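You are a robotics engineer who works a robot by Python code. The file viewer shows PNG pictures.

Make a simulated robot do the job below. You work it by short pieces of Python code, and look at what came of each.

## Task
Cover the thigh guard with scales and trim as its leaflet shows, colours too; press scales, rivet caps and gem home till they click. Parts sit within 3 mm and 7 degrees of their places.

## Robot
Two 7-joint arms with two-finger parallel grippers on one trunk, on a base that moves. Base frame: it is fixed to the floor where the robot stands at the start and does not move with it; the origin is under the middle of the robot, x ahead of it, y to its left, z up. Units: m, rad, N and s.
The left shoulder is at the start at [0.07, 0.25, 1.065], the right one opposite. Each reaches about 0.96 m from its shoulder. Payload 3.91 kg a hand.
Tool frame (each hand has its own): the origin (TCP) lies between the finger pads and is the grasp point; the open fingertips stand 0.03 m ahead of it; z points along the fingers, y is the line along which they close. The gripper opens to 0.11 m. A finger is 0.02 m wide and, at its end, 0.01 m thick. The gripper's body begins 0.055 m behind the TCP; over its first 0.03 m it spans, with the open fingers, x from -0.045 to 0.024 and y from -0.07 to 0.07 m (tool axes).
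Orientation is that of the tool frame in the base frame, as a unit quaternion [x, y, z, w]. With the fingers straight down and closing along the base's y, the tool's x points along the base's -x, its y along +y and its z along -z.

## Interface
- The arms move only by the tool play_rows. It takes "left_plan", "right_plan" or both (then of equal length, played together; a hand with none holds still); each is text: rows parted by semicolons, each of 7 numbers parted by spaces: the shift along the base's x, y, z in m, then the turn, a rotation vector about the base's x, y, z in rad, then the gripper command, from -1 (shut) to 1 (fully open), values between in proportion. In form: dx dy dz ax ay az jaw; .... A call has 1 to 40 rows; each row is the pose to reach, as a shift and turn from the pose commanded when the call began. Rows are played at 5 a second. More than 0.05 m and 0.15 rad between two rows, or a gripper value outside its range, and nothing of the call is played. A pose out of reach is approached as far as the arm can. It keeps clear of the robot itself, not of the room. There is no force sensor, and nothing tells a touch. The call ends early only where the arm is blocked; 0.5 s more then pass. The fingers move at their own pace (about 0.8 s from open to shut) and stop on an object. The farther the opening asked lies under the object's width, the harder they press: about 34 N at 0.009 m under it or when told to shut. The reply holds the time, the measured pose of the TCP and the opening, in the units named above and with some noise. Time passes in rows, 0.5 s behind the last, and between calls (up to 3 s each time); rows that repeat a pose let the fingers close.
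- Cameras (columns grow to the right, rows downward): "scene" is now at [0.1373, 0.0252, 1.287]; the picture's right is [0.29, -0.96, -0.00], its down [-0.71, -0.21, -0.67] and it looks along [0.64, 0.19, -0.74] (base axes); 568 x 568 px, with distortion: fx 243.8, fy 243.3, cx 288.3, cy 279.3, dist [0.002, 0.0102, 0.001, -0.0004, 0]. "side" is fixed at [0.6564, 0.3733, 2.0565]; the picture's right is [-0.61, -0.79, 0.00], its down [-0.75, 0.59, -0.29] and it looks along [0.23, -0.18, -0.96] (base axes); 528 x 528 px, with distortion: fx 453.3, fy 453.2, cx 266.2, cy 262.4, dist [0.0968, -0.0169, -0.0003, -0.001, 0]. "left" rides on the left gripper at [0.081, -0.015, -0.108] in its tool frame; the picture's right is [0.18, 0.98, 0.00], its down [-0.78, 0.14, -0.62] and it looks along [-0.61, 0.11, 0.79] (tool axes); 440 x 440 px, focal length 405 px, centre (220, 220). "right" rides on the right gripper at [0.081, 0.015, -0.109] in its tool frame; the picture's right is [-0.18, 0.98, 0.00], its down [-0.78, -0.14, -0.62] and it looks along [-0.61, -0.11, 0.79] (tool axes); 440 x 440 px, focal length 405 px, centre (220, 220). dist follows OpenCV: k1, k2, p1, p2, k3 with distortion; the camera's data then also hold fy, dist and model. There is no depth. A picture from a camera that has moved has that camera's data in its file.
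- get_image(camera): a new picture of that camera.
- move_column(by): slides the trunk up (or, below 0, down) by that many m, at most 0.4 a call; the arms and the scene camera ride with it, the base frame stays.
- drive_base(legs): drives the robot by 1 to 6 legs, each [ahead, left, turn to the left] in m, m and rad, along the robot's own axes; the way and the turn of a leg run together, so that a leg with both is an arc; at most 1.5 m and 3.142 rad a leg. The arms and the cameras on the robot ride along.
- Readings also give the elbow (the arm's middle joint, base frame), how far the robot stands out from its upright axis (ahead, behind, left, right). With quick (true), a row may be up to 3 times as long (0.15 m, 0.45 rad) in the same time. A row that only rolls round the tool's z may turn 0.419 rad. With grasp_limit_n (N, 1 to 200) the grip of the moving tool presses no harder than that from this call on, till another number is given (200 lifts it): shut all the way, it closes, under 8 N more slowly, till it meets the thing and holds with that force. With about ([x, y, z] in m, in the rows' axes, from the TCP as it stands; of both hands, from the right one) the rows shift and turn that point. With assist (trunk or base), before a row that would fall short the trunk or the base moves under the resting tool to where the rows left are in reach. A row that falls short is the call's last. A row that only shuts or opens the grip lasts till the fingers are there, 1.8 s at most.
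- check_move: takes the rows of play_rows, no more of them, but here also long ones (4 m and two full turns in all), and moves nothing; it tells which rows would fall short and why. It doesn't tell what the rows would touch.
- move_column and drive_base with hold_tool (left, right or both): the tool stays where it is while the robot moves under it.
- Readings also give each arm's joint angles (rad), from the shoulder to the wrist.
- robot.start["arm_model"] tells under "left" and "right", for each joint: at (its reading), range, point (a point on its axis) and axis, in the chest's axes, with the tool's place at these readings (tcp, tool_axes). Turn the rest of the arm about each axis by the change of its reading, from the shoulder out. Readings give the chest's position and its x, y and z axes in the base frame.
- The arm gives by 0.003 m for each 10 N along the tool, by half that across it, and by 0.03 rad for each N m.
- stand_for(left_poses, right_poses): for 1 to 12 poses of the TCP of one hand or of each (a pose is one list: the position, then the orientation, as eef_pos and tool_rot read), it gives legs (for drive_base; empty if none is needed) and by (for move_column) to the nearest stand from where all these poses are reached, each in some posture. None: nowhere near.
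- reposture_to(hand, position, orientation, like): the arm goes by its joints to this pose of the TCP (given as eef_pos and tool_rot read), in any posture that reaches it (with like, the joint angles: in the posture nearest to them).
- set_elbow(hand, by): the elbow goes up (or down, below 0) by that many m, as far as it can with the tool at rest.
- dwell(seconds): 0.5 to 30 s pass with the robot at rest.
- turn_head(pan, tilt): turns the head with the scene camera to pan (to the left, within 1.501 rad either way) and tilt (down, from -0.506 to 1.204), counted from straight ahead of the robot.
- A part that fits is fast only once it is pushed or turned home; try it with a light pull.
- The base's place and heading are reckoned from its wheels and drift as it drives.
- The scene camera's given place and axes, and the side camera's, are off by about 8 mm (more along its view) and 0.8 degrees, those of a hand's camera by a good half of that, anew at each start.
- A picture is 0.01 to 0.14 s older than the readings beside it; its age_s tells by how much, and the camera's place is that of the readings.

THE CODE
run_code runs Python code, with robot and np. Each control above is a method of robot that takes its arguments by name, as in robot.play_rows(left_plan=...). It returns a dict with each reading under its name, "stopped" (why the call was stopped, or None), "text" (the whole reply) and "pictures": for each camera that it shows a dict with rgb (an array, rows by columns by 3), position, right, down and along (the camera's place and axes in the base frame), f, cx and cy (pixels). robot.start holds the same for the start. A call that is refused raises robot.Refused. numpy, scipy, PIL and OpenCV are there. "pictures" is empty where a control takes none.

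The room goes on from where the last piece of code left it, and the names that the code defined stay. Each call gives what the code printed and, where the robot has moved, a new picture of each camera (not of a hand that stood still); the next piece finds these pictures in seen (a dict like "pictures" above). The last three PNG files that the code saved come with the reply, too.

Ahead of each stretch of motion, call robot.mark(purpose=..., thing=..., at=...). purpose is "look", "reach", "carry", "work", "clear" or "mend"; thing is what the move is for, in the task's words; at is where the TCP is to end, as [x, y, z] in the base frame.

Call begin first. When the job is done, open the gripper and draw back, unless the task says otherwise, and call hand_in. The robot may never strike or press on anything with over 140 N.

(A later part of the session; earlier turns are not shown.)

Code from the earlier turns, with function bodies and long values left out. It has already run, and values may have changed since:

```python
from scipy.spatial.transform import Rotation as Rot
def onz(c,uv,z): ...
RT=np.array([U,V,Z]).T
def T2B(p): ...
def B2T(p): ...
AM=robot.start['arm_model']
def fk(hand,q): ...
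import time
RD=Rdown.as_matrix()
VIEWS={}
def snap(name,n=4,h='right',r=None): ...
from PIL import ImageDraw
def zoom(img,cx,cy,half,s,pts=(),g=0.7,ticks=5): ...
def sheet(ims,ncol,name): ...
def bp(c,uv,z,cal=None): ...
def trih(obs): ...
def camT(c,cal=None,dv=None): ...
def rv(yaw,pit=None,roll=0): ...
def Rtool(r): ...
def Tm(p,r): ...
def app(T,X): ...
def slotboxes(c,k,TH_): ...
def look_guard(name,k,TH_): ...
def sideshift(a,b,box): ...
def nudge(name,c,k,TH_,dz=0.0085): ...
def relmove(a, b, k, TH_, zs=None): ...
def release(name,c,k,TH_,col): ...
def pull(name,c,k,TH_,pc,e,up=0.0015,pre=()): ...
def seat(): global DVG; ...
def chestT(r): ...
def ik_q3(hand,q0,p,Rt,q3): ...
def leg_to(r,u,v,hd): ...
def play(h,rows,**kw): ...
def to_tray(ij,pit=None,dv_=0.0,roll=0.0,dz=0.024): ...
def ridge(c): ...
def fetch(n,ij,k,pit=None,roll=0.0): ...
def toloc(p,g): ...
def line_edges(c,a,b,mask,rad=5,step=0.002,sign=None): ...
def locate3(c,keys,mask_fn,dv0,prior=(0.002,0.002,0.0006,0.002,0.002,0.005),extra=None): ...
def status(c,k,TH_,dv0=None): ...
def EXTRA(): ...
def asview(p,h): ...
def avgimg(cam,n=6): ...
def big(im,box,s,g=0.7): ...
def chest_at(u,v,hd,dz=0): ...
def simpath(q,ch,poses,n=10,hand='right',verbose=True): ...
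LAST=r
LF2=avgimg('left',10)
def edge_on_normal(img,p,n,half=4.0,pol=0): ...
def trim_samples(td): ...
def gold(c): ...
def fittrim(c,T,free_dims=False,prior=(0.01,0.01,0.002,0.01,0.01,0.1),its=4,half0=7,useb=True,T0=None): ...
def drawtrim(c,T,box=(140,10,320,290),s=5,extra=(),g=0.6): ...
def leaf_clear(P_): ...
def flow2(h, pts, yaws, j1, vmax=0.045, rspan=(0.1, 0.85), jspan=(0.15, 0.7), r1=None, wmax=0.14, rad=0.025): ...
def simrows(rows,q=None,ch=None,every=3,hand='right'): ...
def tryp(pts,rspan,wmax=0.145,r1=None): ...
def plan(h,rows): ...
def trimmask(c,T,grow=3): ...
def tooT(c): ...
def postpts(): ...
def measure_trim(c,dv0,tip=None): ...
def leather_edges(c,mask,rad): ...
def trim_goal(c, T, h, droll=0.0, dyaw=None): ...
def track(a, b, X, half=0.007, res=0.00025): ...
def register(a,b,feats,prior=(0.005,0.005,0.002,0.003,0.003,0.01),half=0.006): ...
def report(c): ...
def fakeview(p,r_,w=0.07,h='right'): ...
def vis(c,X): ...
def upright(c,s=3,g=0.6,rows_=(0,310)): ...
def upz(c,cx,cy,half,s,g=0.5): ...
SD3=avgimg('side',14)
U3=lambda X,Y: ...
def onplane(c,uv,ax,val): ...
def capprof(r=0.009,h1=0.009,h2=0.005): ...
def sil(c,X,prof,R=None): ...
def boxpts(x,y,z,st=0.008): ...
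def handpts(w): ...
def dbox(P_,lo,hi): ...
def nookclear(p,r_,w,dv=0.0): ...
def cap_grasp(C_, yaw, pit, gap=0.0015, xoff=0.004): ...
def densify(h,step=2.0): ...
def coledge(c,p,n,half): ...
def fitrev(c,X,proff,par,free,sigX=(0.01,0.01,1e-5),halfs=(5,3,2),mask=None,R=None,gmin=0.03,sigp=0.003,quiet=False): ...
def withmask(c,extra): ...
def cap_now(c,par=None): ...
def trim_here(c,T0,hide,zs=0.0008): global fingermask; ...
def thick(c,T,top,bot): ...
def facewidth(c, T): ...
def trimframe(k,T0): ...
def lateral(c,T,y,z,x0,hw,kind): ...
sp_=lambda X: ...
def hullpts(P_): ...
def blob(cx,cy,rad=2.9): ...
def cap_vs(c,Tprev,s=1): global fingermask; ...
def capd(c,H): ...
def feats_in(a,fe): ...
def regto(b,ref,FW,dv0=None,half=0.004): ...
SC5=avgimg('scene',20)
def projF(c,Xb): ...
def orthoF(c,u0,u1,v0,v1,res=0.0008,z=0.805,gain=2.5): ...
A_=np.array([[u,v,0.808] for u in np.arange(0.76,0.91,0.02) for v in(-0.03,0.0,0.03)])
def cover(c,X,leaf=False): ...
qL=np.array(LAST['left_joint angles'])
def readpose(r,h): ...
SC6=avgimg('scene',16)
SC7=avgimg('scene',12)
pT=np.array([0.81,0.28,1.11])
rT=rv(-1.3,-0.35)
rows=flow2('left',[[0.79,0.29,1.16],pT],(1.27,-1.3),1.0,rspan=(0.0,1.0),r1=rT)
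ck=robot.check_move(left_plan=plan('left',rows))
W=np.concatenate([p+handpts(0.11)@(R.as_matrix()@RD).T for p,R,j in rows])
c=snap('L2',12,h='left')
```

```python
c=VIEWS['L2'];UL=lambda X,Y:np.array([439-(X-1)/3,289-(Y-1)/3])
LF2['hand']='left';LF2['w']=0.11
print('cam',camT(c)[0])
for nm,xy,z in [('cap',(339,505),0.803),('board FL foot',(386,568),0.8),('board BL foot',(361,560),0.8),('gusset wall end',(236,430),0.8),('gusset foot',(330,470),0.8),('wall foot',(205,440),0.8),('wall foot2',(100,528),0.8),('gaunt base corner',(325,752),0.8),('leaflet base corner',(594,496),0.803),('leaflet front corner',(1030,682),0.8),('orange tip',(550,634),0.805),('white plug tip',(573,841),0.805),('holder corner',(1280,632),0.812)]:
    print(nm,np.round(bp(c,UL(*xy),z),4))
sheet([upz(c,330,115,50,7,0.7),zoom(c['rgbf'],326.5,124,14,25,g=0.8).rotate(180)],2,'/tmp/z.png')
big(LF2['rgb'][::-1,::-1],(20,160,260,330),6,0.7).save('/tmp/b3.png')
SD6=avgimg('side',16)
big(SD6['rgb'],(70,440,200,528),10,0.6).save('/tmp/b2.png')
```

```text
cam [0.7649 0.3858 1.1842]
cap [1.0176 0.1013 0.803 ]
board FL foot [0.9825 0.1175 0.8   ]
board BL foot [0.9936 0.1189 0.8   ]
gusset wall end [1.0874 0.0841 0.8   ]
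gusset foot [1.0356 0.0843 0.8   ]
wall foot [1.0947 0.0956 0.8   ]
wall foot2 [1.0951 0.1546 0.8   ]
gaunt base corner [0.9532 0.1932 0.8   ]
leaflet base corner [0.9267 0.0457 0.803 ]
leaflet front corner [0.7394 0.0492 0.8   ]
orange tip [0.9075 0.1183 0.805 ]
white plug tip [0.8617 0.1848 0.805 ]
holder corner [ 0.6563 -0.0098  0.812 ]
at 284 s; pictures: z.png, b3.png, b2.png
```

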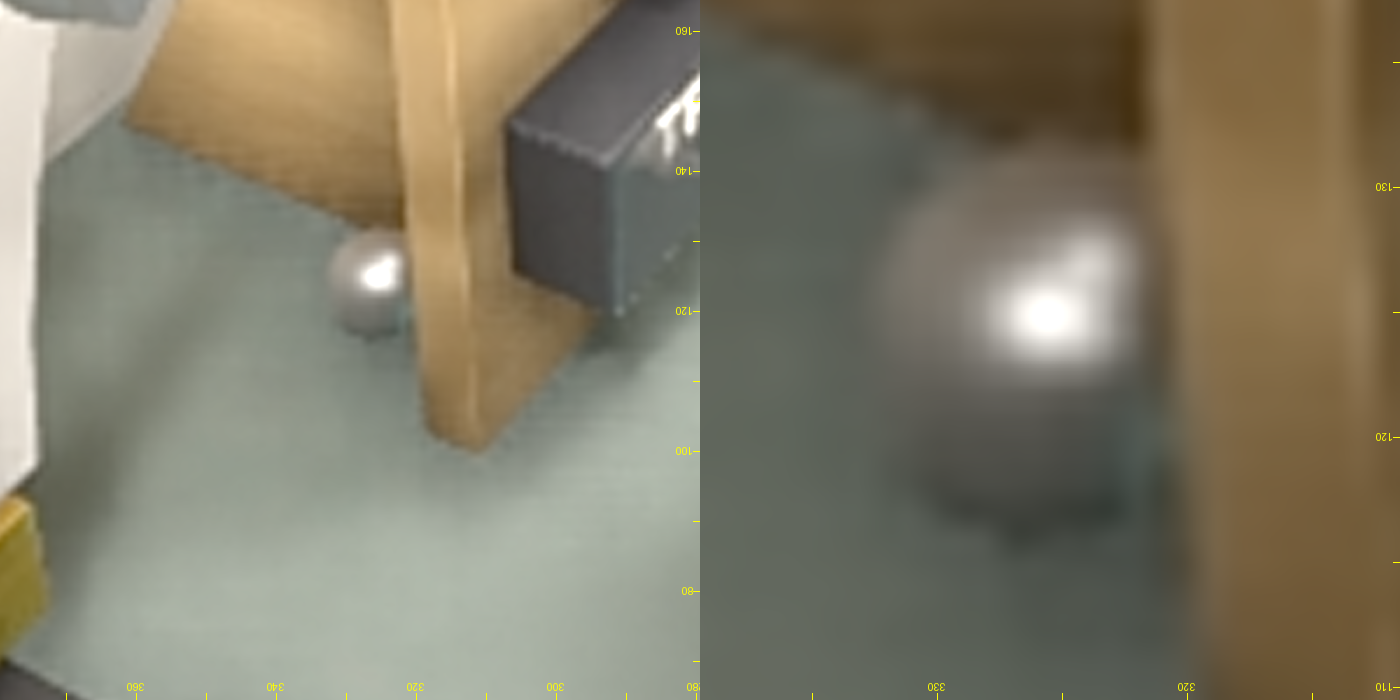

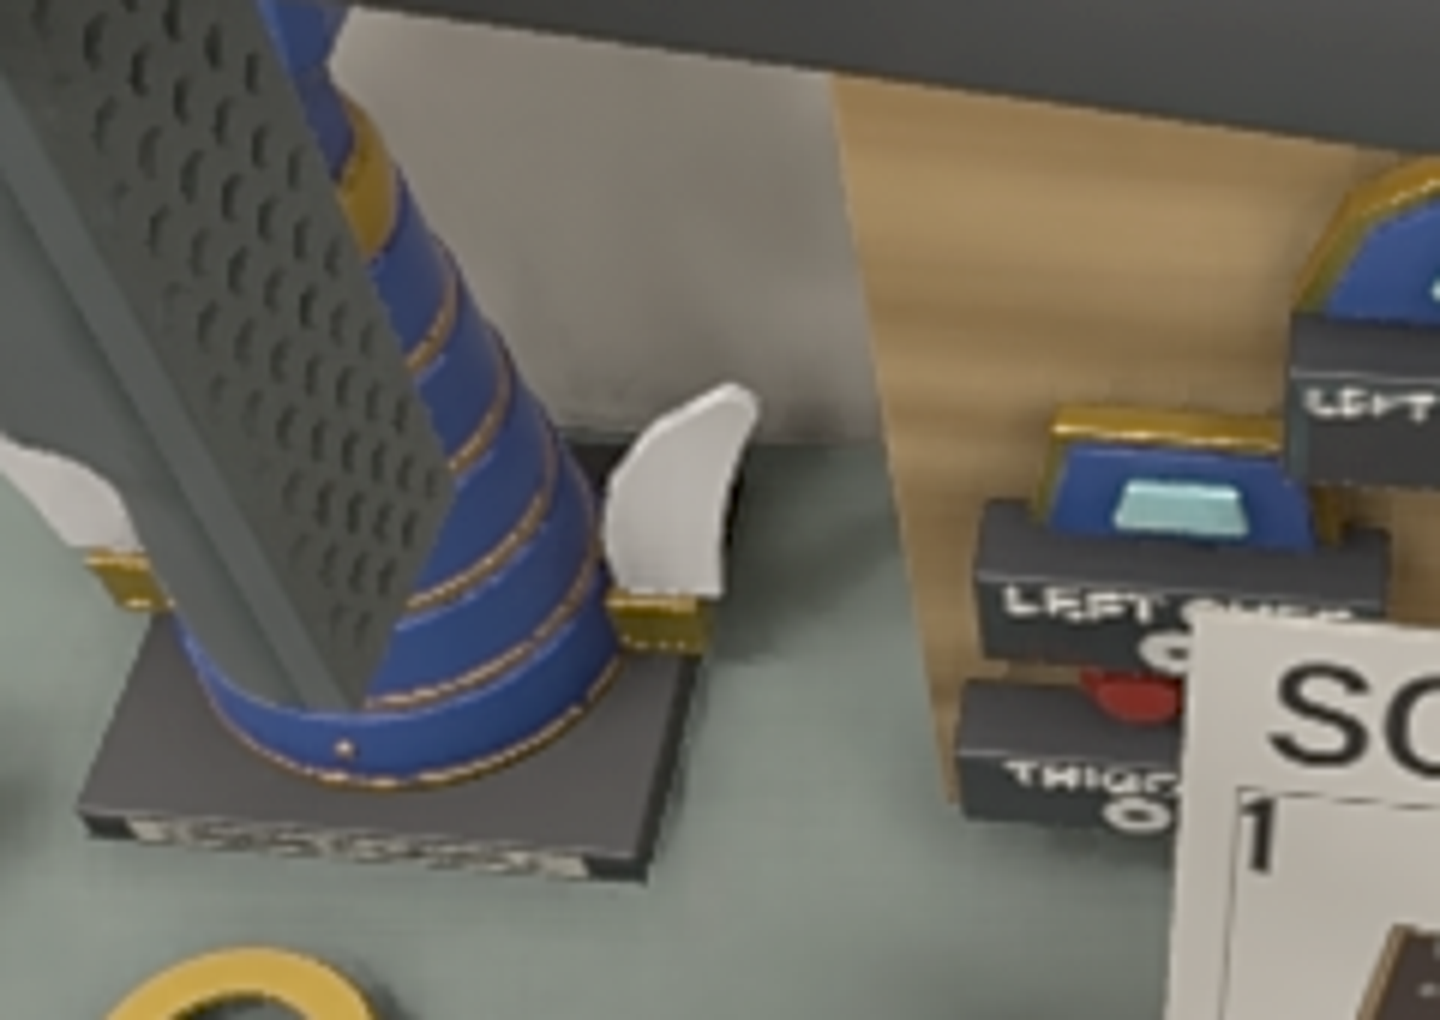

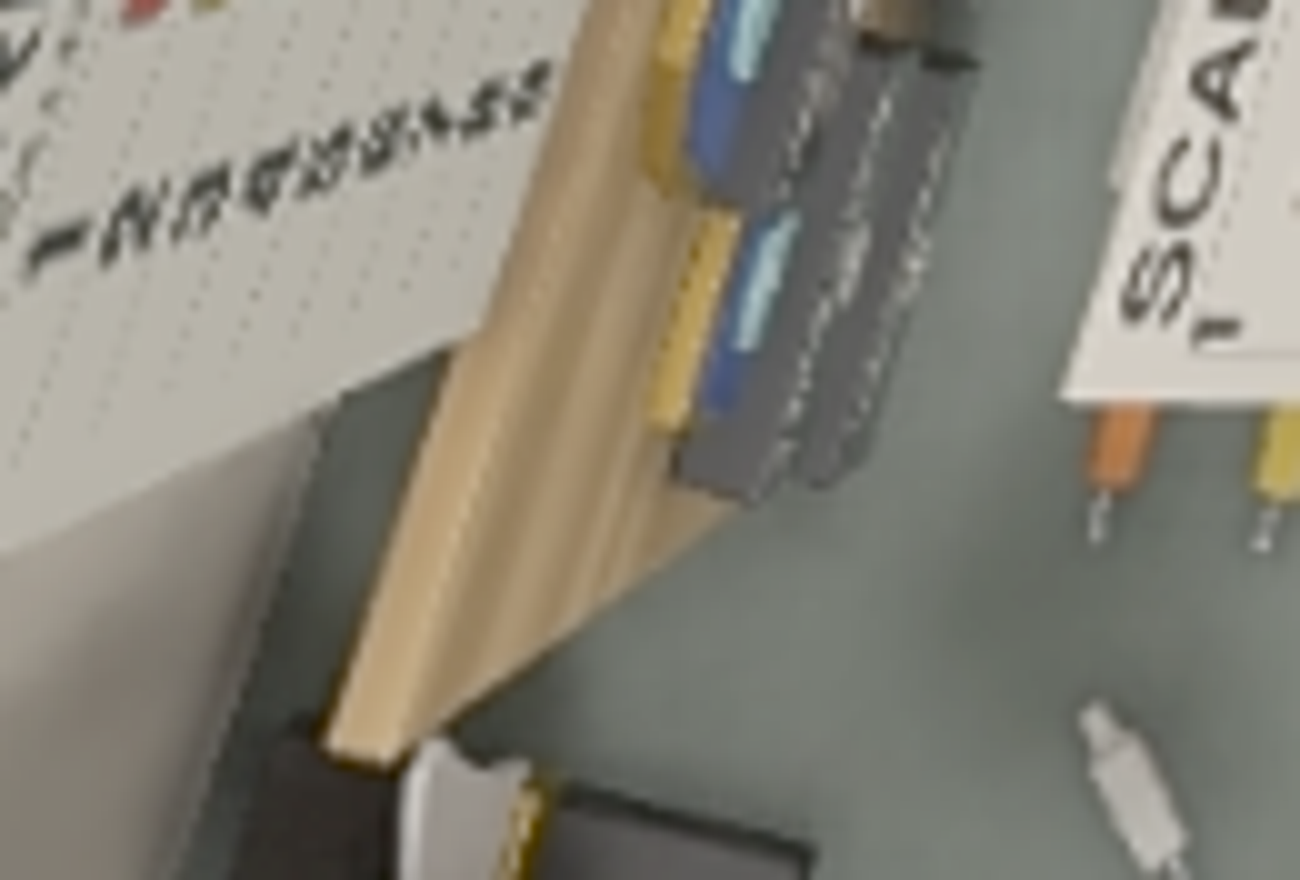

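```python
U6=lambda X,Y:np.array([439-(20+(X-2.5)/6),439-(160+(Y-2.5)/6)])
U3f=lambda X,Y:np.array([439-((X-1)/3),439-(160+(Y-1)/3)])
L2=VIEWS['L2']
print('LF2 cam',camT(LF2)[0])
pairs=dict(base_corner=(U6(645,882),UL(325,752)),base_top=(U6(642,858),UL(321,730)),board_foot=(U6(950,802),UL(386,568)),orange_tip=(U3f(511,534),UL(550,634)),yellow_tip=(U3f(513,617),UL(653,665)),pink_tip=(U3f(471,702),UL(739,737)),white_tip=(U3f(355,616),UL(573,841)),white_rear=(U3f(441,547),UL(529,712)),trigger_top=(U6(957,752),UL(443,473)),cuff_top=(U6(977,580),UL(452,280)),socket=(U6(700,600),UL(190,592)))
for k,(a_,b_) in pairs.items():
    X,e=trih([(LF2,a_),(L2,b_)]);print(k,np.round(X,4),e)
print('base FL',bp(LF2,U6(88,838),0.8),'FR',bp(LF2,U6(645,882),0.8),'BR',bp(LF2,U6(748,470),0.8),'wall',bp(LF2,U6(820,445),0.8),'board foot',bp(LF2,U6(950,802),0.8))
for nm,L in dict(fin_r=[(720,595),(722,520),(737,460),(760,410),(735,383)],fin_l=[(622,590),(605,520),(640,430)],sock=[(712,600),(712,652),(620,655)],cone=[(622,650),(600,520),(555,430),(505,340),(455,260),(405,180),(375,130),(330,70),(350,10)]).items():
    print(nm,np.round([onplane(LF2,U6(*xy),0,1.018)[1:] for xy in L],3).tolist())
print('board edge',np.round([onplane(LF2,U6(*xy),0,0.9825)[1:] for xy in[(950,802),(885,440),(832,75)]],3).tolist())
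print('gusset top',np.round([onplane(L2,UL(*xy),1,0.084)[[0,2]] for xy in[(236,430),(290,300),(332,218)]],3).tolist())
def onplaneF(c,uv,ax,val):
    o=B2T(c['position']);X=B2T(onz(c,uv,0.8));d=X-o;return o+d*(val-o[ax])/d[ax]
S5=lambda X,Y:[120+(X-2)/5,130+(Y-2)/5]
print('scene: hand',np.round([onplaneF(SC5,S5(*xy),0,1.018)[1:] for xy in[(1215,345),(1272,400),(1272,490),(1235,560),(1110,470),(1130,410),(1140,550),(1297,712),(1070,760),(1215,790)]],3).tolist())
print('scene: board top',onplaneF(SC5,S5(1412,537),0,0.988),'base corner',B2T(onz(SC5,S5(1160,860),0.8)))
print('side: board top',onplaneF(SD6,[70+39.0,440+76.5],0,0.9825),'sign',onplaneF(SD6,[40.5,507],0,1.0),onplaneF(SD6,[118,473],0,1.0))
```

```text
LF2 cam [0.6815 0.0332 1.3825]
base_corner [0.9483 0.1969 0.8068] [array([-0.1,  1. ]), array([-1.1, -0.9])]
base_top [0.9497 0.1961 0.817 ] [array([-0.1,  0.8]), array([-0.9, -0.7])]
board_foot [0.9775 0.1221 0.806 ] [array([-0. ,  0.9]), array([-0.9, -0.7])]
orange_tip [0.9035 0.1226 0.8105] [array([-0.1,  1.3]), array([-1.3, -1. ])]
yellow_tip [0.8645 0.1157 0.8087] [array([-0.2,  1.3]), array([-1.4, -1. ])]
pink_tip [0.8255 0.1286 0.809 ] [array([-0.3,  1.4]), array([-1.5, -1.1])]
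white_tip [0.8582 0.1886 0.8115] [array([-0.3,  1.4]), array([-1.5, -1.2])]
white_rear [0.8938 0.1551 0.8115] [array([-0.2,  1.2]), array([-1.3, -1. ])]
trigger_top [0.9585 0.1133 0.8614] [array([ 0.1, -1.6]), array([1.6, 1.3])]
cuff_top [0.9583 0.1026 0.9412] [array([-0., -1.]), array([1. , 0.8])]
socket [1.0084 0.1888 0.8453] [array([0., 0.]), array([-0., -0.])]
base FL [0.9505 0.3473 0.8   ] FR [0.9498 0.1986 0.8   ] BR [1.0813 0.1971 0.8   ] wall [1.0919 0.1777 0.8   ] board foot [0.979  0.1228 0.8   ]
fin_r [[0.187, 0.833], [0.181, 0.869], [0.173, 0.896], [0.165, 0.918], [0.169, 0.928]]
fin_l [[0.214, 0.832], [0.212, 0.865], [0.196, 0.906]]
sock [[0.19, 0.83], [0.194, 0.803], [0.221, 0.797]]
cone [[0.22, 0.8], [0.214, 0.865], [0.217, 0.904], [0.221, 0.939], [0.226, 0.967], [0.231, 0.993], [0.233, 1.009], [0.238, 1.026], [0.229, 1.044]]
board edge [[0.124, 0.793], [0.125, 0.959], [0.123, 1.07]]
gusset top [[1.088, 0.8], [1.047, 0.887], [1.022, 0.934]]
scene: hand [[0.282, 1.148], [0.237, 1.13], [0.222, 1.075], [0.234, 1.017], [0.342, 1.036], [0.335, 1.085], [0.306, 0.988], [0.162, 0.931], [0.334, 0.763], [0.202, 0.826]]
scene: board top [0.988  0.1202 1.1038] base corner [0.9533 0.1976 0.8   ]
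side: board top [0.9825 0.1295 1.0932] sign [1.     0.06   1.3814] [1.     0.0658 1.0571]
at 284 s; pictures: none, as the robot has not moved
```

```python
def boxedges(x,y,z):
    C_=np.array([[a,b,c] for a in x for b in y for c in z]);E=[(i,j) for i in range(8) for j in range(i) if bin(i^j).count('1')==1];return [np.array([C_[i],C_[j]]) for i,j in E]
def circ(r,z,n=32):
    t=np.linspace(0,2*np.pi,n+1);return np.c_[r*np.cos(t),r*np.sin(t),np.full(n+1,z)]
def wire(w,h):
    sy=-1 if h=='left' else 1
    L=boxedges((-0.018,0.018),(-0.06,0.06),(-0.075,-0.055))+boxedges((-0.024,0.024),(-0.06,0.06),(-0.11,-0.075))+boxedges((-0.045,-0.02),(-0.02,0.02),(-0.10,-0.06))
    L+=[circ(0.04,-0.115),circ(0.04,-0.15)]+boxedges((0.07,0.105),(sy*0.015-0.017,sy*0.015+0.017),(-0.135,-0.10))
    for s in(1,-1):L+=boxedges((-0.01,0.01),(s*w/2,s*(w/2+0.01)),(0.01,0.03))+boxedges((-0.01,0.01),(s*w/2,s*(w/2+0.016)),(-0.055,0.01))
    return L
def drawwire(c,T,L,s=6,pad=25,g=0.6):
    UV=[projF(c,app(T,l)@RT.T) for l in L];A=np.vstack(UV);x0,y0=np.maximum(A.min(0)-pad,0).astype(int);x1,y1=np.minimum(A.max(0)+pad,c['rgb'].shape[0]).astype(int)
    I=big(c['rgb'],(x0,y0,x1,y1),s,g);d=ImageDraw.Draw(I)
    for uv in UV:d.line([((p[0]-x0+.5)*s,(p[1]-y0+.5)*s) for p in uv],fill='red')
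    return I
def wristwire(q,h,ch):
    pc,Rc=ch;t,R,pts,axs=fk(h,q);W=pc+Rc@pts[5];a=Rc@axs[5];e1=np.cross(a,[0,0,1.]);e1/=np.linalg.norm(e1);e2=np.cross(a,e1);th=np.linspace(0,2*np.pi,33)
    return [W+k*a+0.05*(np.cos(th)[:,None]*e1+np.sin(th)[:,None]*e2) for k in(-0.04,0.04)]
Tl5=Tm([0.7631,0.0386,1.275],Rtool(rv(-0.1,0)));ch=chestT(LAST)
L_=[app(Tl5,l) for l in wire(0.11,'left')]+wristwire(qL,'left',ch)
I1=drawwire(SC5,np.eye(4),L_,s=5);I1.save('/tmp/b1.png')
Tn=tooT(VIEWS['nk0']);L_=[app(Tn,l) for l in wire(0.075,'right')]+wristwire([0.94,0.95,-0.98,1.33,1.84,-1.36,-1.36],'right',ch)
drawwire(SD3,np.eye(4),L_,s=11,pad=12).save('/tmp/b2.png')
Tn=tooT(VIEWS['L1']);L_=[app(Tn,l) for l in wire(0.11,'left')]+wristwire([1.8,1.5,-1.46,2.11,1.47,-1.97,1.91],'left',ch)
drawwire(SC6,np.eye(4),L_,s=8,pad=15).save('/tmp/b3.png')
print(np.round(AM['left']['range'],2))
```

```text
[[-1.15  2.97]
 [-0.4   2.57]
 [-2.57  2.57]
 [ 0.03  2.51]
 [-2.86  2.86]
 [-2.01  2.01]
 [-3.    3.  ]]
at 284 s; pictures: b1.png, b2.png, b3.png
```

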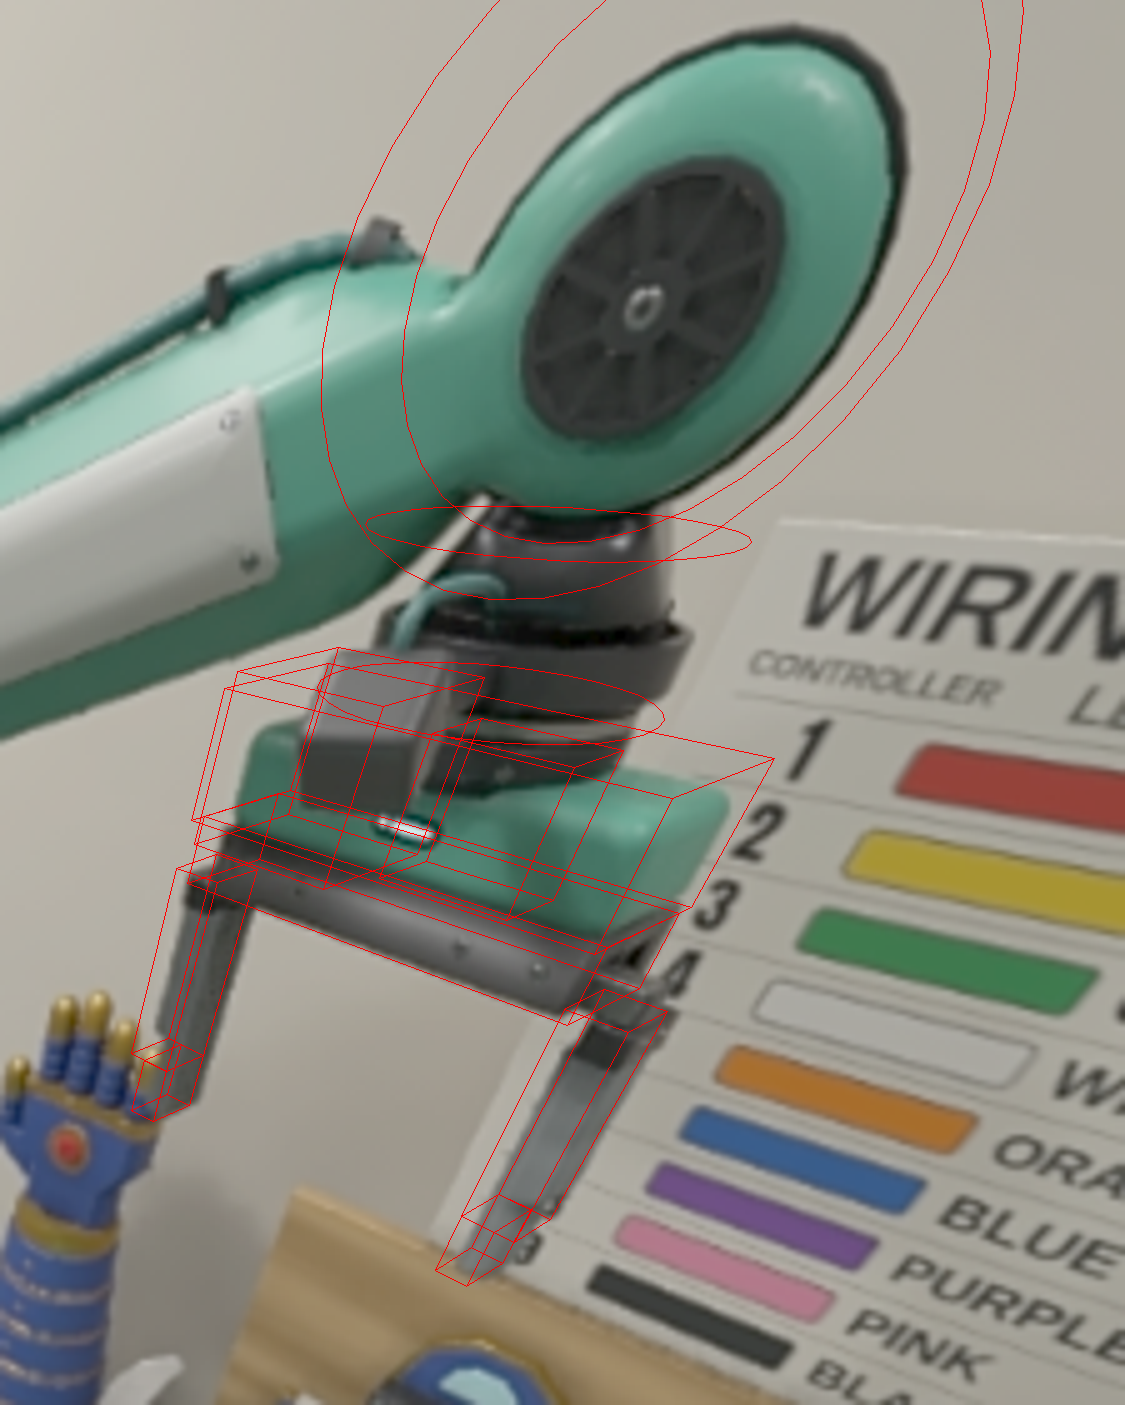

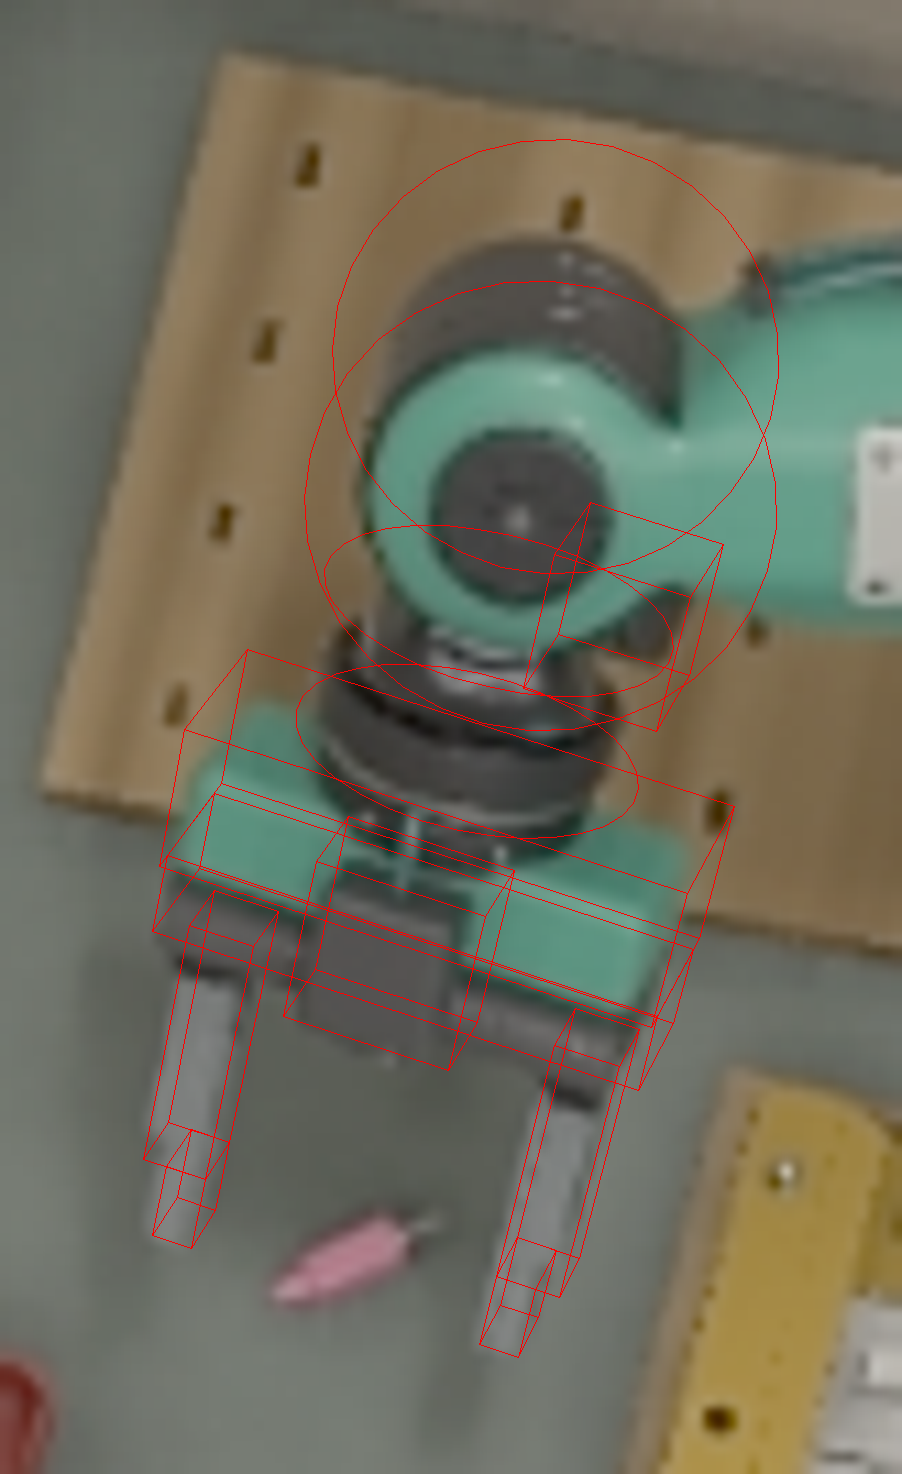

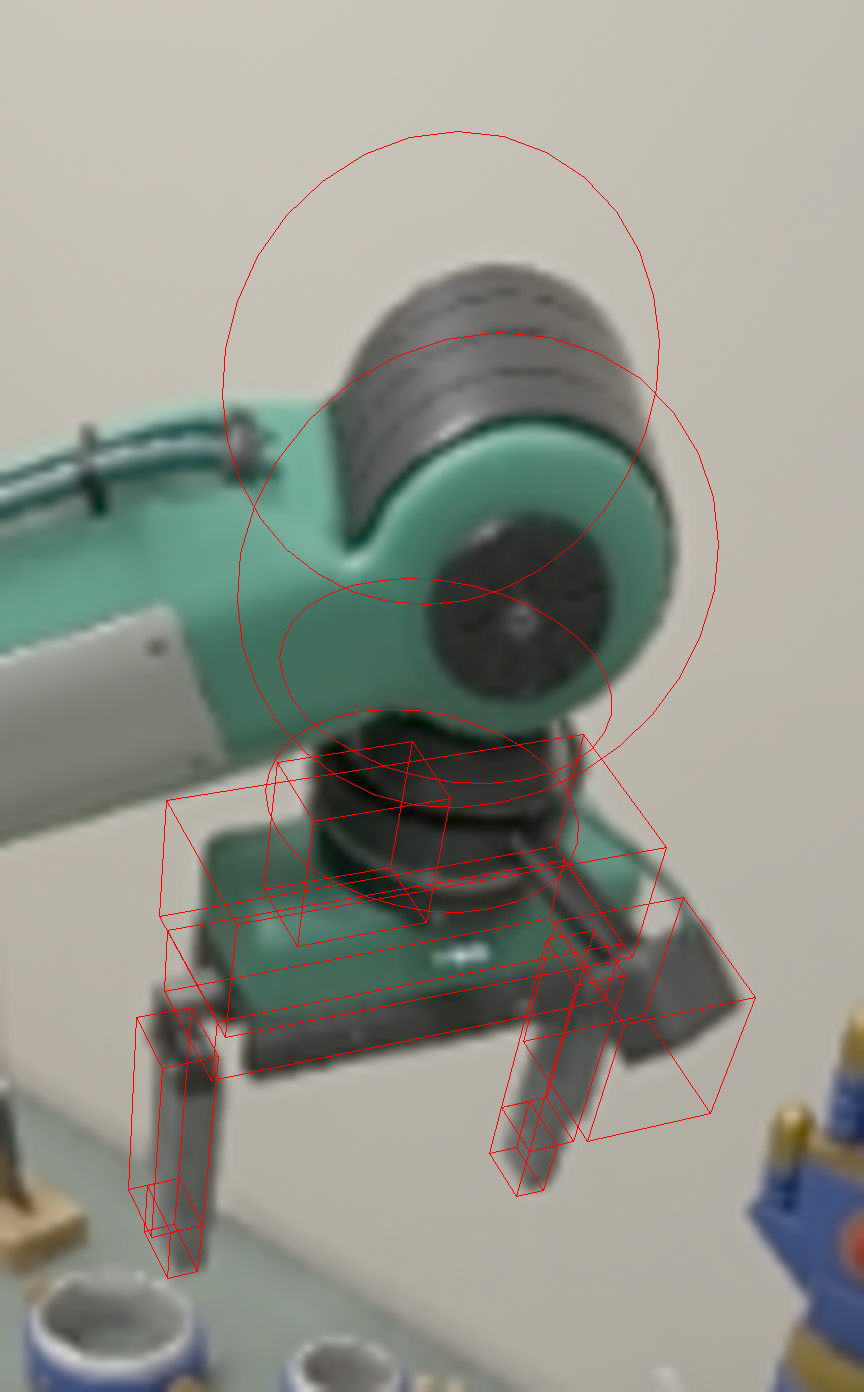

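```python
def sdbox(P_,lo,hi):
    c_=(np.array(lo)+hi)/2;h_=(np.array(hi)-lo)/2;q=np.abs(P_-c_)-h_
    return np.linalg.norm(np.maximum(q,0),axis=-1)+np.minimum(q.max(-1),0)
def sdpoly2(Q,poly):
    poly=np.array(poly,float);d=np.full(len(Q),9.);ins=np.zeros(len(Q),bool)
    for a,b in zip(poly,np.roll(poly,-1,0)):
        e=b-a;t=np.clip(((Q-a)@e)/(e@e),0,1);d=np.minimum(d,np.linalg.norm(Q-a-t[:,None]*e,axis=1))
        if abs(e[1])>1e-12:ins^=((a[1]>Q[:,1])!=(b[1]>Q[:,1]))&(Q[:,0]<a[0]+(Q[:,1]-a[1])*e[0]/e[1])
    return np.where(ins,-d,d)
def extr(d2,dz):return np.hypot(np.maximum(d2,0),np.maximum(dz,0))+np.minimum(np.maximum(d2,dz),0)
NK=dict(bu0=0.979,bu1=0.991,bv=0.122,gv=0.088,wall=1.092,gu=1.016,gvv=0.272,fu=1.014,cap=np.array([1.014,0.105,0.80]),zb=0.80)
FIN=[(0.19,0.80),(0.187,0.833),(0.181,0.869),(0.173,0.896),(0.164,0.918),(0.168,0.931),(0.198,0.908),(0.215,0.865),(0.22,0.80)]
CONE=[(0,0.8),(0.060,0.8),(0.059,0.865),(0.052,0.94),(0.042,0.99),(0.036,1.03),(0,1.03)]
def obst(W):
    k=NK;dv=k['gvv']-0.272
    return dict(bench=W[:,2]-k['zb'],wall=k['wall']-W[:,0],
      board=sdbox(W,(k['bu0'],-0.44,0.7),(k['bu1'],k['bv'],1.105)),
      gusset=extr(sdpoly2(W[:,[0,2]],[(k['bu1'],0.7),(1.088,0.7),(1.088,0.80),(k['bu1'],1.005)]),np.abs(W[:,1]-(k['gv']-0.006))-0.006),
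      boxes=np.minimum(sdbox(W,(k['bu0']-0.022,-0.42,0.826),(k['bu0'],k['bv']-0.008,0.89)),sdbox(W,(k['bu0']-0.022,-0.42,0.89),(k['bu0'],k['bv']-0.017,1.08))),
      sign=sdbox(W,(0.99,-0.42,1.05),(1.05,0.07,1.5)),
      fin=extr(sdpoly2(W[:,1:]-[dv,0],FIN),np.abs(W[:,0]-k['fu'])-0.003),
      sock=sdbox(W,(k['fu']-0.007,0.186+dv,0.8),(k['fu']+0.007,0.22+dv,0.845)),
      gbase=sdbox(W,(k['gu']-0.066,0.197+dv,0.7),(k['gu']+0.066,0.347+dv,0.813)),
      cone=sdpoly2(np.c_[np.hypot(W[:,0]-k['gu'],W[:,1]-k['gvv']),W[:,2]],[(-0.05,0.7)]+[(0.06,0.7)]+CONE[2:-1]+[(-0.05,1.03)]),
      ghand=sdbox(W,(k['gu']-0.018,0.22+dv,1.02),(k['gu']+0.018,0.345+dv,1.17)),
      ring=extr(np.hypot(W[:,0]-0.885,W[:,1]-0.28)-0.04,W[:,2]-0.82),
      plugs=np.minimum(sdbox(W,(0.85,0.148,0.7),(0.90,0.192,0.812)),sdbox(W,(0.57,0.05,0.7),(0.912,0.128,0.812))),
      leaf=extr(sdpoly2(W[:,[0,2]],[(0.735,0.79),(0.89,1.066),(0.93,0.79)]),W[:,1]-0.052),
      fins2=sdbox(W,(0.705,0.19,0.7),(0.745,0.39,0.895)),
      stand=sdbox(W,(0.63,0.52,0.7),(0.68,0.58,1.12)),
      palm=sdbox(W,(0.91,0.38,0.7),(0.95,0.5,0.93)))
def shell(x,y,z,st):
    P_=boxpts(x,y,z,st);lo=np.array([x[0],y[0],z[0]]);hi=np.array([x[1],y[1],z[1]]);on=(np.abs(P_-lo)<1e-9)|(np.abs(P_-hi)<1e-9);return P_[on.any(1)]
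def sph(c_,r,n=120):
    i=np.arange(n)+.5;ph=np.arccos(1-2*i/n);th=np.pi*(1+5**.5)*i;return np.array(c_)+r*np.c_[np.cos(th)*np.sin(ph),np.sin(th)*np.sin(ph),np.cos(ph)]
def fixedpts(h):
    sy=-1 if h=='left' else 1
    Ps=[shell((-0.024,0.024),(-0.058,0.058),(-0.10,-0.055),0.005),shell((-0.045,-0.02),(-0.016,0.016),(-0.092,-0.055),0.005),shell((0.074,0.107),(sy*0.017-0.016,sy*0.017+0.016),(-0.137,-0.104),0.008)]
    Ps+=[circ(0.035,z,36) for z in np.arange(-0.137,-0.099,0.009)]+[circ(0.028,z,24) for z in(-0.145,-0.155)]+[sph((0,0,-0.19),0.047,200)]+[sph((x,sy*0.17*x,-0.125),0.007,10) for x in np.arange(0.035,0.08,0.006)]
    return np.concatenate(Ps)
FX={h:fixedpts(h) for h in('left','right')}
_t=shell((-0.01,0.01),(0,0.01),(0.01,0.0297),0.003);_u=shell((-0.0105,0.0105),(0,0.0155),(-0.05,0.0095),0.004);_c=shell((-0.013,0.013),(-0.002,0.016),(-0.065,-0.047),0.006)
_t=_t[~((_t[:,1]>0.006)&(_t[:,2]>0.0257)&(np.hypot(_t[:,1]-0.006,_t[:,2]-0.0257)>0.0041))]
FG1=np.concatenate([_t,_u,_c])
def fingerpts(w):return np.concatenate([(FG1+[0,w/2,0])*[1,s,1] for s in(1,-1)])
def clear_all(p,R,w,h='left',det=False,fbench=0.003,fsoft=0.002):
    a=obst(p+FX[h]@R.T);b=obst(p+fingerpts(w)@R.T);d={'B_'+k:v.min() for k,v in a.items()}
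    d.update({'F_'+k:v.min()+(fbench+0.004 if k=='bench' else fsoft if k in('gusset','board') else 0) for k,v in b.items()})
    return d if det else min(d.values())
def worst(d,n=5):return ', '.join('%s %.1f'%(k,v*1000) for k,v in sorted(d.items(),key=lambda kv:kv[1])[:n])
from scipy.optimize import minimize
def grasp_from(x):
    yaw,pit,roll,xo,zo=x;R=Rtool(rv(yaw,pit,roll));c_=NK['cap']+[0,0,0.0045]
    return c_-R@np.array([xo,0,zo]),R
def cost(x):
    p,R=grasp_from(x);pen=sum(max(0,abs(v)-m) for v,m in((x[2]*0.02,0.006),(x[3],0.007),(x[4]-0.024,0.004)))
    return -clear_all(p,R,0.022)+3*pen
rng=np.random.default_rng(0);outs=[]
t0=time.time()
cands=[np.array([rng.uniform(-np.pi,np.pi),rng.uniform(-0.9,0.9),rng.uniform(-0.3,0.3),rng.uniform(-0.006,0.006),0.027]) for i in range(1500)]
cs=np.array([cost(x) for x in cands]);print(time.time()-t0)
for i in np.argsort(cs)[:8]:
    s=minimize(cost,cands[i],method='Nelder-Mead',options=dict(maxfev=350,initial_simplex=cands[i]+np.vstack([np.zeros(5),np.diag([0.1,0.1,0.05,0.002,0.001])])));outs.append(s)
for s in sorted(outs,key=lambda s:s.fun):
    p,R=grasp_from(s.x);print(round(-s.fun*1000,1),np.round(s.x,3),worst(clear_all(p,R,0.022,det=True)))
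```

```text
19.097928047180176
-3.0 [ 2.298  0.796  0.02  -0.001  0.026] F_board -3.0, F_boxes -2.9, B_cone -2.9, B_fin -2.8, B_boxes -2.6
-3.5 [ 2.584  0.848  0.248 -0.003  0.028] F_board -3.5, F_boxes -3.5, B_cone -3.5, B_fin -2.7, B_sock -0.4
-3.6 [-0.625 -0.857 -0.156  0.006  0.028] F_board -3.6, F_boxes -3.6, B_fin -2.8, F_gusset -1.6, B_board -1.5
-3.6 [ 2.098  0.674 -0.1    0.003  0.027] F_board -3.6, F_boxes -3.6, B_fin -2.6, B_boxes -1.4, B_board -1.2
-3.7 [ 2.107  0.61  -0.068  0.007  0.027] F_board -3.7, B_boxes -3.7, B_fin -2.8, F_boxes -2.6, F_bench -0.9
-3.7 [-0.557 -0.772 -0.239  0.001  0.027] F_board -3.7, B_boxes -3.5, F_boxes -3.3, B_fin -2.7, B_cone -2.0
-3.7 [ 2.023  0.895 -0.245  0.004  0.028] F_board -3.7, F_boxes -3.7, B_cone -3.6, F_bench -3.2, B_fin -3.0
-3.7 [-1.261 -0.804  0.237  0.005  0.027] F_boxes -3.7, F_board -3.7, B_cone -3.7, B_board -3.6, B_fin -3.0
at 284 s; pictures: none, as the robot has not moved
```

```python
def softcost(p,R,w,h='left',m=0.008):
    a=obst(p+FX[h]@R.T);b=obst(p+fingerpts(w)@R.T);c_=0
    for k,v in a.items():c_+=(np.clip(m-v,0,None)**2).sum()
    for k,v in b.items():c_+=(np.clip((0.001 if k=='bench' else 0.003)-v,0,None)**2).sum()
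    return c_*1e4
def cost2(x):
    p,R=grasp_from(x);pen=sum(max(0,abs(v)-m) for v,m in((x[2]*0.02,0.007),(x[3],0.007),(x[4]-0.024,0.004)))
    return softcost(p,R,0.021,m=0.003)+3000*pen
for x0 in([1.1,0.28,0,0,0.027],[1.57,0.3,0,0,0.027],[1.3,0.35,0.2,0,0.027],[1.3,0.35,-0.2,0,0.027],[-2.0,-0.28,0,0,0.027],[2.0,0.3,0,0,0.027]):
    x0=np.array(x0);s=minimize(cost2,x0,method='Nelder-Mead',options=dict(maxfev=300,initial_simplex=x0+np.vstack([np.zeros(5),np.diag([0.1,0.05,0.05,0.002,0.001])])))
    p,R=grasp_from(s.x);print(round(s.fun,2),np.round(s.x,3),worst(clear_all(p,R,0.021,det=True),6))
```

```text
3.62 [1.199 0.242 0.014 0.007 0.028] B_board -2.2, B_fin -1.4, B_gusset -0.5, B_wall 0.3, F_board 1.4, F_bench 5.5
4.59 [1.287 0.343 0.038 0.003 0.028] B_fin -2.3, B_gusset -2.1, B_wall -1.2, B_board -0.9, F_board 0.5, B_ghand 3.5
4.94 [1.342 0.387 0.049 0.001 0.028] B_fin -2.7, B_wall -0.5, B_board -0.3, B_ghand -0.2, F_board 0.3, B_gusset 1.8
3.8 [1.158 0.236 0.022 0.007 0.028] B_fin -2.2, B_board -1.8, B_wall -1.7, B_gusset 0.2, F_board 2.0, F_bench 5.5
7.0 [-2.177 -0.25   0.04  -0.007  0.028] B_gusset -3.5, B_fin -2.2, B_board -2.2, B_wall -2.1, B_cone 0.1, F_board 3.6
5.62 [1.368 0.375 0.056 0.005 0.028] B_fin -2.8, B_ghand -1.2, B_wall -0.4, F_board 1.0, B_board 1.8, B_gusset 2.7
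at 284 s; pictures: none, as the robot has not moved
```

```python
def Rdrag(phi,beta,rho=0):
    z=np.array([np.sin(phi)*np.cos(beta),-np.cos(phi)*np.cos(beta),-np.sin(beta)]);x=np.array([-np.cos(phi),-np.sin(phi),0]);y=np.cross(z,x)
    return np.c_[x,y,z]@Rot.from_euler('z',rho).as_matrix()
print(np.round(Rdrag(0.5,0.5),3))
CAPR,CAPH1,CAPH2=0.009,0.006,0.008
def cap_support(n):
    a=np.array([CAPR,CAPR,CAPH2]);return NK['cap']+[0,0,CAPH1]+a*a*n/np.linalg.norm(a*n)
def drag_pose(phi,beta,rho,w,s,alpha):
    R=Rdrag(phi,beta,rho);fw=np.array([np.sin(phi),-np.cos(phi),0]);n=np.sin(alpha)*fw+np.cos(alpha)*np.array([0,0,1.]);n=n-R[:,0]*(n@R[:,0]);n/=np.linalg.norm(n)
    sg=1 if R[2,1]<0 else -1   # lower finger
    nt=R.T@n;ct=np.array([s,sg*(w/2+0.006),0.0257])-0.004*nt
    return cap_support(n)-R@ct,R
def cost3(x,alpha):
    phi,beta,rho,w,s=x;p,R=drag_pose(phi,beta,rho,np.clip(w,0,0.11),s,alpha)
    pen=max(0,abs(s)-0.005)+max(0,-w)+max(0,w-0.11)+0.02*max(0,alpha-beta-1.2)
    return -clear_all(p,R,np.clip(w,0,0.11),fsoft=0.004)+3*pen
for alpha in(0.3,0.5,0.7):
  for x0 in([0.55,0.45,0,0.0,0.003],[0.5,0.3,0,0.03,-0.003],[0.5,0.6,0.3,0.0,0.0],[0.5,0.6,-0.3,0.0,0.0]):
    x0=np.array(x0);s=minimize(cost3,x0,args=(alpha,),method='Nelder-Mead',options=dict(maxfev=220,initial_simplex=x0+np.vstack([np.zeros(5),np.diag([0.08,0.08,0.15,0.01,0.002])])))
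    x=s.x;p,R=drag_pose(x[0],x[1],x[2],np.clip(x[3],0,0.11),x[4],alpha);print(alpha,round(-s.fun*1000,1),np.round(x,3),worst(clear_all(p,R,np.clip(x[3],0,.11),det=True,fsoft=0),6))
```

```text
[[-0.878 -0.23   0.421]
 [-0.479  0.421 -0.77 ]
 [ 0.    -0.878 -0.479]]
0.3 1.6 [0.69  0.477 0.032 0.002 0.001] F_board -2.4, F_gusset -0.7, B_fin 1.6, B_gbase 1.6, B_board 2.6, B_sock 4.2
0.3 -1.6 [ 0.577  0.295  0.02   0.032 -0.003] F_gusset -5.6, F_board -3.3, B_gbase -1.6, B_fin -1.0, B_cone 1.6, B_sock 2.1
0.3 -0.9 [0.635 0.491 0.335 0.    0.002] F_board -4.9, F_gusset -1.7, B_fin 0.2, F_boxes 3.8, B_board 3.9, B_cone 4.3
0.3 2.5 [ 0.825  0.393 -0.021  0.019  0.005] F_board -1.5, F_gusset 0.1, B_gbase 3.4, B_board 4.9, B_fin 5.8, B_bench 8.7
0.5 1.0 [0.664 0.496 0.082 0.    0.001] F_board -3.0, F_gusset -2.5, B_fin 1.0, B_board 1.3, B_gbase 2.2, B_sock 4.2
0.5 -1.6 [ 0.565  0.289  0.079  0.032 -0.003] F_gusset -5.6, F_board -5.6, B_gbase -1.4, B_fin -0.4, B_bench 2.6, B_cone 3.6
0.5 -1.4 [ 0.674  0.481  0.288  0.004 -0.   ] F_gusset -5.4, F_board -5.4, F_boxes 0.7, B_board 0.8, B_boxes 3.7, B_bench 4.7
0.5 2.9 [ 0.86   0.438 -0.179  0.008  0.005] F_board -1.1, B_fin 3.0, B_bench 3.0, B_board 3.8, F_gusset 5.4, B_gbase 5.8
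0.7 -1.6 [ 0.64   0.443  0.131  0.011 -0.002] F_board -5.6, F_gusset -5.6, B_board 1.9, B_fin 2.9, B_gbase 3.1, B_bench 4.6
0.7 -1.7 [ 0.576  0.425  0.125  0.025 -0.004] F_gusset -5.7, F_board -5.7, B_fin 1.4, B_board 1.7, F_boxes 2.5, B_gbase 7.3
0.7 -1.6 [0.63  0.442 0.255 0.008 0.   ] F_gusset -5.6, F_board -5.4, B_bench 1.5, B_board 1.6, B_fin 2.4, F_boxes 2.7
0.7 0.7 [ 0.727  0.475 -0.198  0.    -0.001] F_board -3.3, F_gusset -1.0, B_fin 0.7, B_gbase 0.7, B_board 0.7, B_bench 2.3
at 284 s; pictures: none, as the robot has not moved
```

```python
def cost4(x,w=0.0225):
    p,R=grasp_from(x);pen=sum(max(0,abs(v)-m) for v,m in((x[2]*0.02,0.004),(x[3],0.006),(x[4]-0.0245,0.003)))
    d=clear_all(p,R,w,det=True);d['F_board']+=0.006;d['F_gusset']+=0.004;d['F_bench']+=0.01*(d['F_bench']>0.0075)
    return -min(d.values())+3*pen
for sh_ in(0.02,0.04,0.08):
    NK['gvv']=0.272+sh_
    for x0 in([1.5,0.45,0,0,0.027],[-1.57,-0.55,0,0,0.027],[1.6,0.7,0,0,0.027],[-1.5,-0.9,0,0,0.027]):
        x0=np.array(x0);s=minimize(cost4,x0,method='Nelder-Mead',options=dict(maxfev=200,initial_simplex=x0+np.vstack([np.zeros(5),np.diag([0.1,0.08,0.05,0.002,0.001])])))
        p,R=grasp_from(s.x);print(sh_,round(-s.fun*1000,1),np.round(s.x,3),worst(clear_all(p,R,0.0225,det=True,fsoft=0),6))
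NK['gvv']=0.272
```

```text
0.02 -0.2 [1.367 0.421 0.02  0.001 0.027] F_board -3.0, B_fin -0.2, B_gusset 0.0, B_board 1.1, B_wall 3.6, F_gusset 4.5
0.02 -1.9 [-1.279 -0.545  0.02  -0.002  0.027] F_board -5.9, B_fin -1.9, B_board -1.9, B_cone -1.7, B_boxes -1.4, B_ghand 2.8
0.02 -1.5 [1.681 0.464 0.015 0.004 0.027] F_board -4.8, B_ghand -1.5, B_board -1.5, B_cone -1.4, B_fin -1.3, F_bench 3.0
0.02 -2.1 [-0.972 -0.828 -0.016 -0.     0.025] F_board -5.7, B_fin -2.1, B_board -1.6, F_boxes -1.5, F_gusset -1.4, F_bench 0.2
0.04 3.8 [1.407 0.466 0.033 0.001 0.027] F_board -2.8, B_board 3.8, B_wall 3.8, B_fin 3.8, F_bench 3.8, B_gusset 4.0
0.04 -3.7 [-1.493 -0.349 -0.022  0.     0.026] F_board -4.3, B_board -3.7, B_boxes -1.6, B_cone -1.5, B_gusset 1.6, B_fin 4.1
0.04 0.0 [1.679 0.553 0.06  0.002 0.027] F_board -4.0, B_fin 0.0, B_cone 1.0, F_bench 1.5, B_board 4.8, B_ghand 5.0
0.04 -0.5 [-1.193 -0.726  0.004  0.002  0.025] F_board -5.7, F_gusset -1.0, B_board -0.5, B_cone -0.1, B_fin 0.7, F_boxes 2.3
0.08 5.5 [ 1.502  0.698  0.067 -0.006  0.026] F_board -2.5, F_gusset 0.8, B_fin 5.5, B_wall 5.5, F_bench 5.5, F_boxes 9.5
0.08 4.0 [-1.493 -0.627 -0.036  0.001  0.027] F_board -4.0, F_bench 4.0, B_fin 4.0, B_sock 4.3, F_gusset 5.5, B_cone 8.0
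0.08 6.0 [ 1.557  0.593  0.093 -0.006  0.027] F_board -2.0, F_gusset 1.3, F_bench 6.0, B_board 6.0, B_wall 7.3, F_boxes 10.0
0.08 3.9 [-1.479 -0.637 -0.049  0.006  0.024] F_board -4.1, F_gusset -0.2, B_board 3.9, B_fin 3.9, F_bench 3.9, B_sock 5.0
at 284 s; pictures: none, as the robot has not moved
```

```python
c=VIEWS['L2']
m=np.zeros((440,440),bool);m[:,:322]=True
Cl2,_,ob=fitrev(c,[1.018,0.102,0.80],capprof,[0.009,0.006,0.008],[0,0,0],halfs=(3,2,1.5),mask=m,gmin=0.03)
def vline(c,p0,p1,half=2.5,n=14):
    p0,p1=np.array(p0,float),np.array(p1,float);t=(p1-p0)/np.linalg.norm(p1-p0);nn=np.array([t[1],-t[0]]);out=[]
    for s in np.linspace(0,1,n):
        p=p0+s*(p1-p0);e=coledge(c,p,nn,half)
        if e is not None:out.append(p+e[0]*nn)
    return np.array(out)
gf=vline(c,UL(245,434),UL(322,467));print('gusset foot',np.round(bp(c,gf,0.8)[:,:2],4).tolist())
be=vline(c,UL(360,550),UL(357,525));print('board back edge px',np.round(be,1).tolist())
bf=vline(c,UL(392,562),UL(425,527));print('board front foot',np.round(bp(c,bf,0.8)[:,:2],4).tolist())
ef=vline(c,UL(365,562),UL(382,567),n=6);print('board end foot',np.round(bp(c,ef,0.8)[:,:2],4).tolist())
zoom(c['rgbf'],326,117,26,20,pts=np.vstack([ob,gf,be,bf,ef]),g=0.8).rotate(180).save('/tmp/z.png')
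```

```text
rev [1.0184 0.0975 0.8   ] par [9. 6. 8.] n 16 mad 0.24
gusset foot [[1.0824, 0.0837], [1.0791, 0.0838], [1.0757, 0.0839], [1.0723, 0.0841], [1.069, 0.0841], [1.0658, 0.0839], [1.0624, 0.0842], [1.0591, 0.0842], [1.056, 0.084], [1.0527, 0.084], [1.0495, 0.0841], [1.0463, 0.0841], [1.0431, 0.0839], [1.0399, 0.084]]
board back edge px [[318.8, 106.1], [318.9, 106.7], [318.9, 107.3], [319.0, 108.0], [319.1, 108.6], [319.2, 109.3], [319.3, 109.9], [319.4, 110.5], [319.4, 111.2], [319.5, 111.8], [319.6, 112.5], [319.8, 113.1], [319.9, 113.7], [320.0, 114.4]]
board front foot [[0.9823, 0.1139], [0.9824, 0.1122], [0.9823, 0.1106], [0.9823, 0.1089], [0.9823, 0.1072], [0.9823, 0.1056], [0.9822, 0.1039], [0.9822, 0.1022], [0.9821, 0.1006], [0.9822, 0.0988], [0.9822, 0.0971], [0.9822, 0.0954], [0.9821, 0.0936], [0.982, 0.0919]]
board end foot [[0.9919, 0.1182], [0.9903, 0.1183], [0.9887, 0.1184], [0.9871, 0.1184], [0.9855, 0.1183], [0.9841, 0.1181]]
at 284 s; pictures: z.png
```

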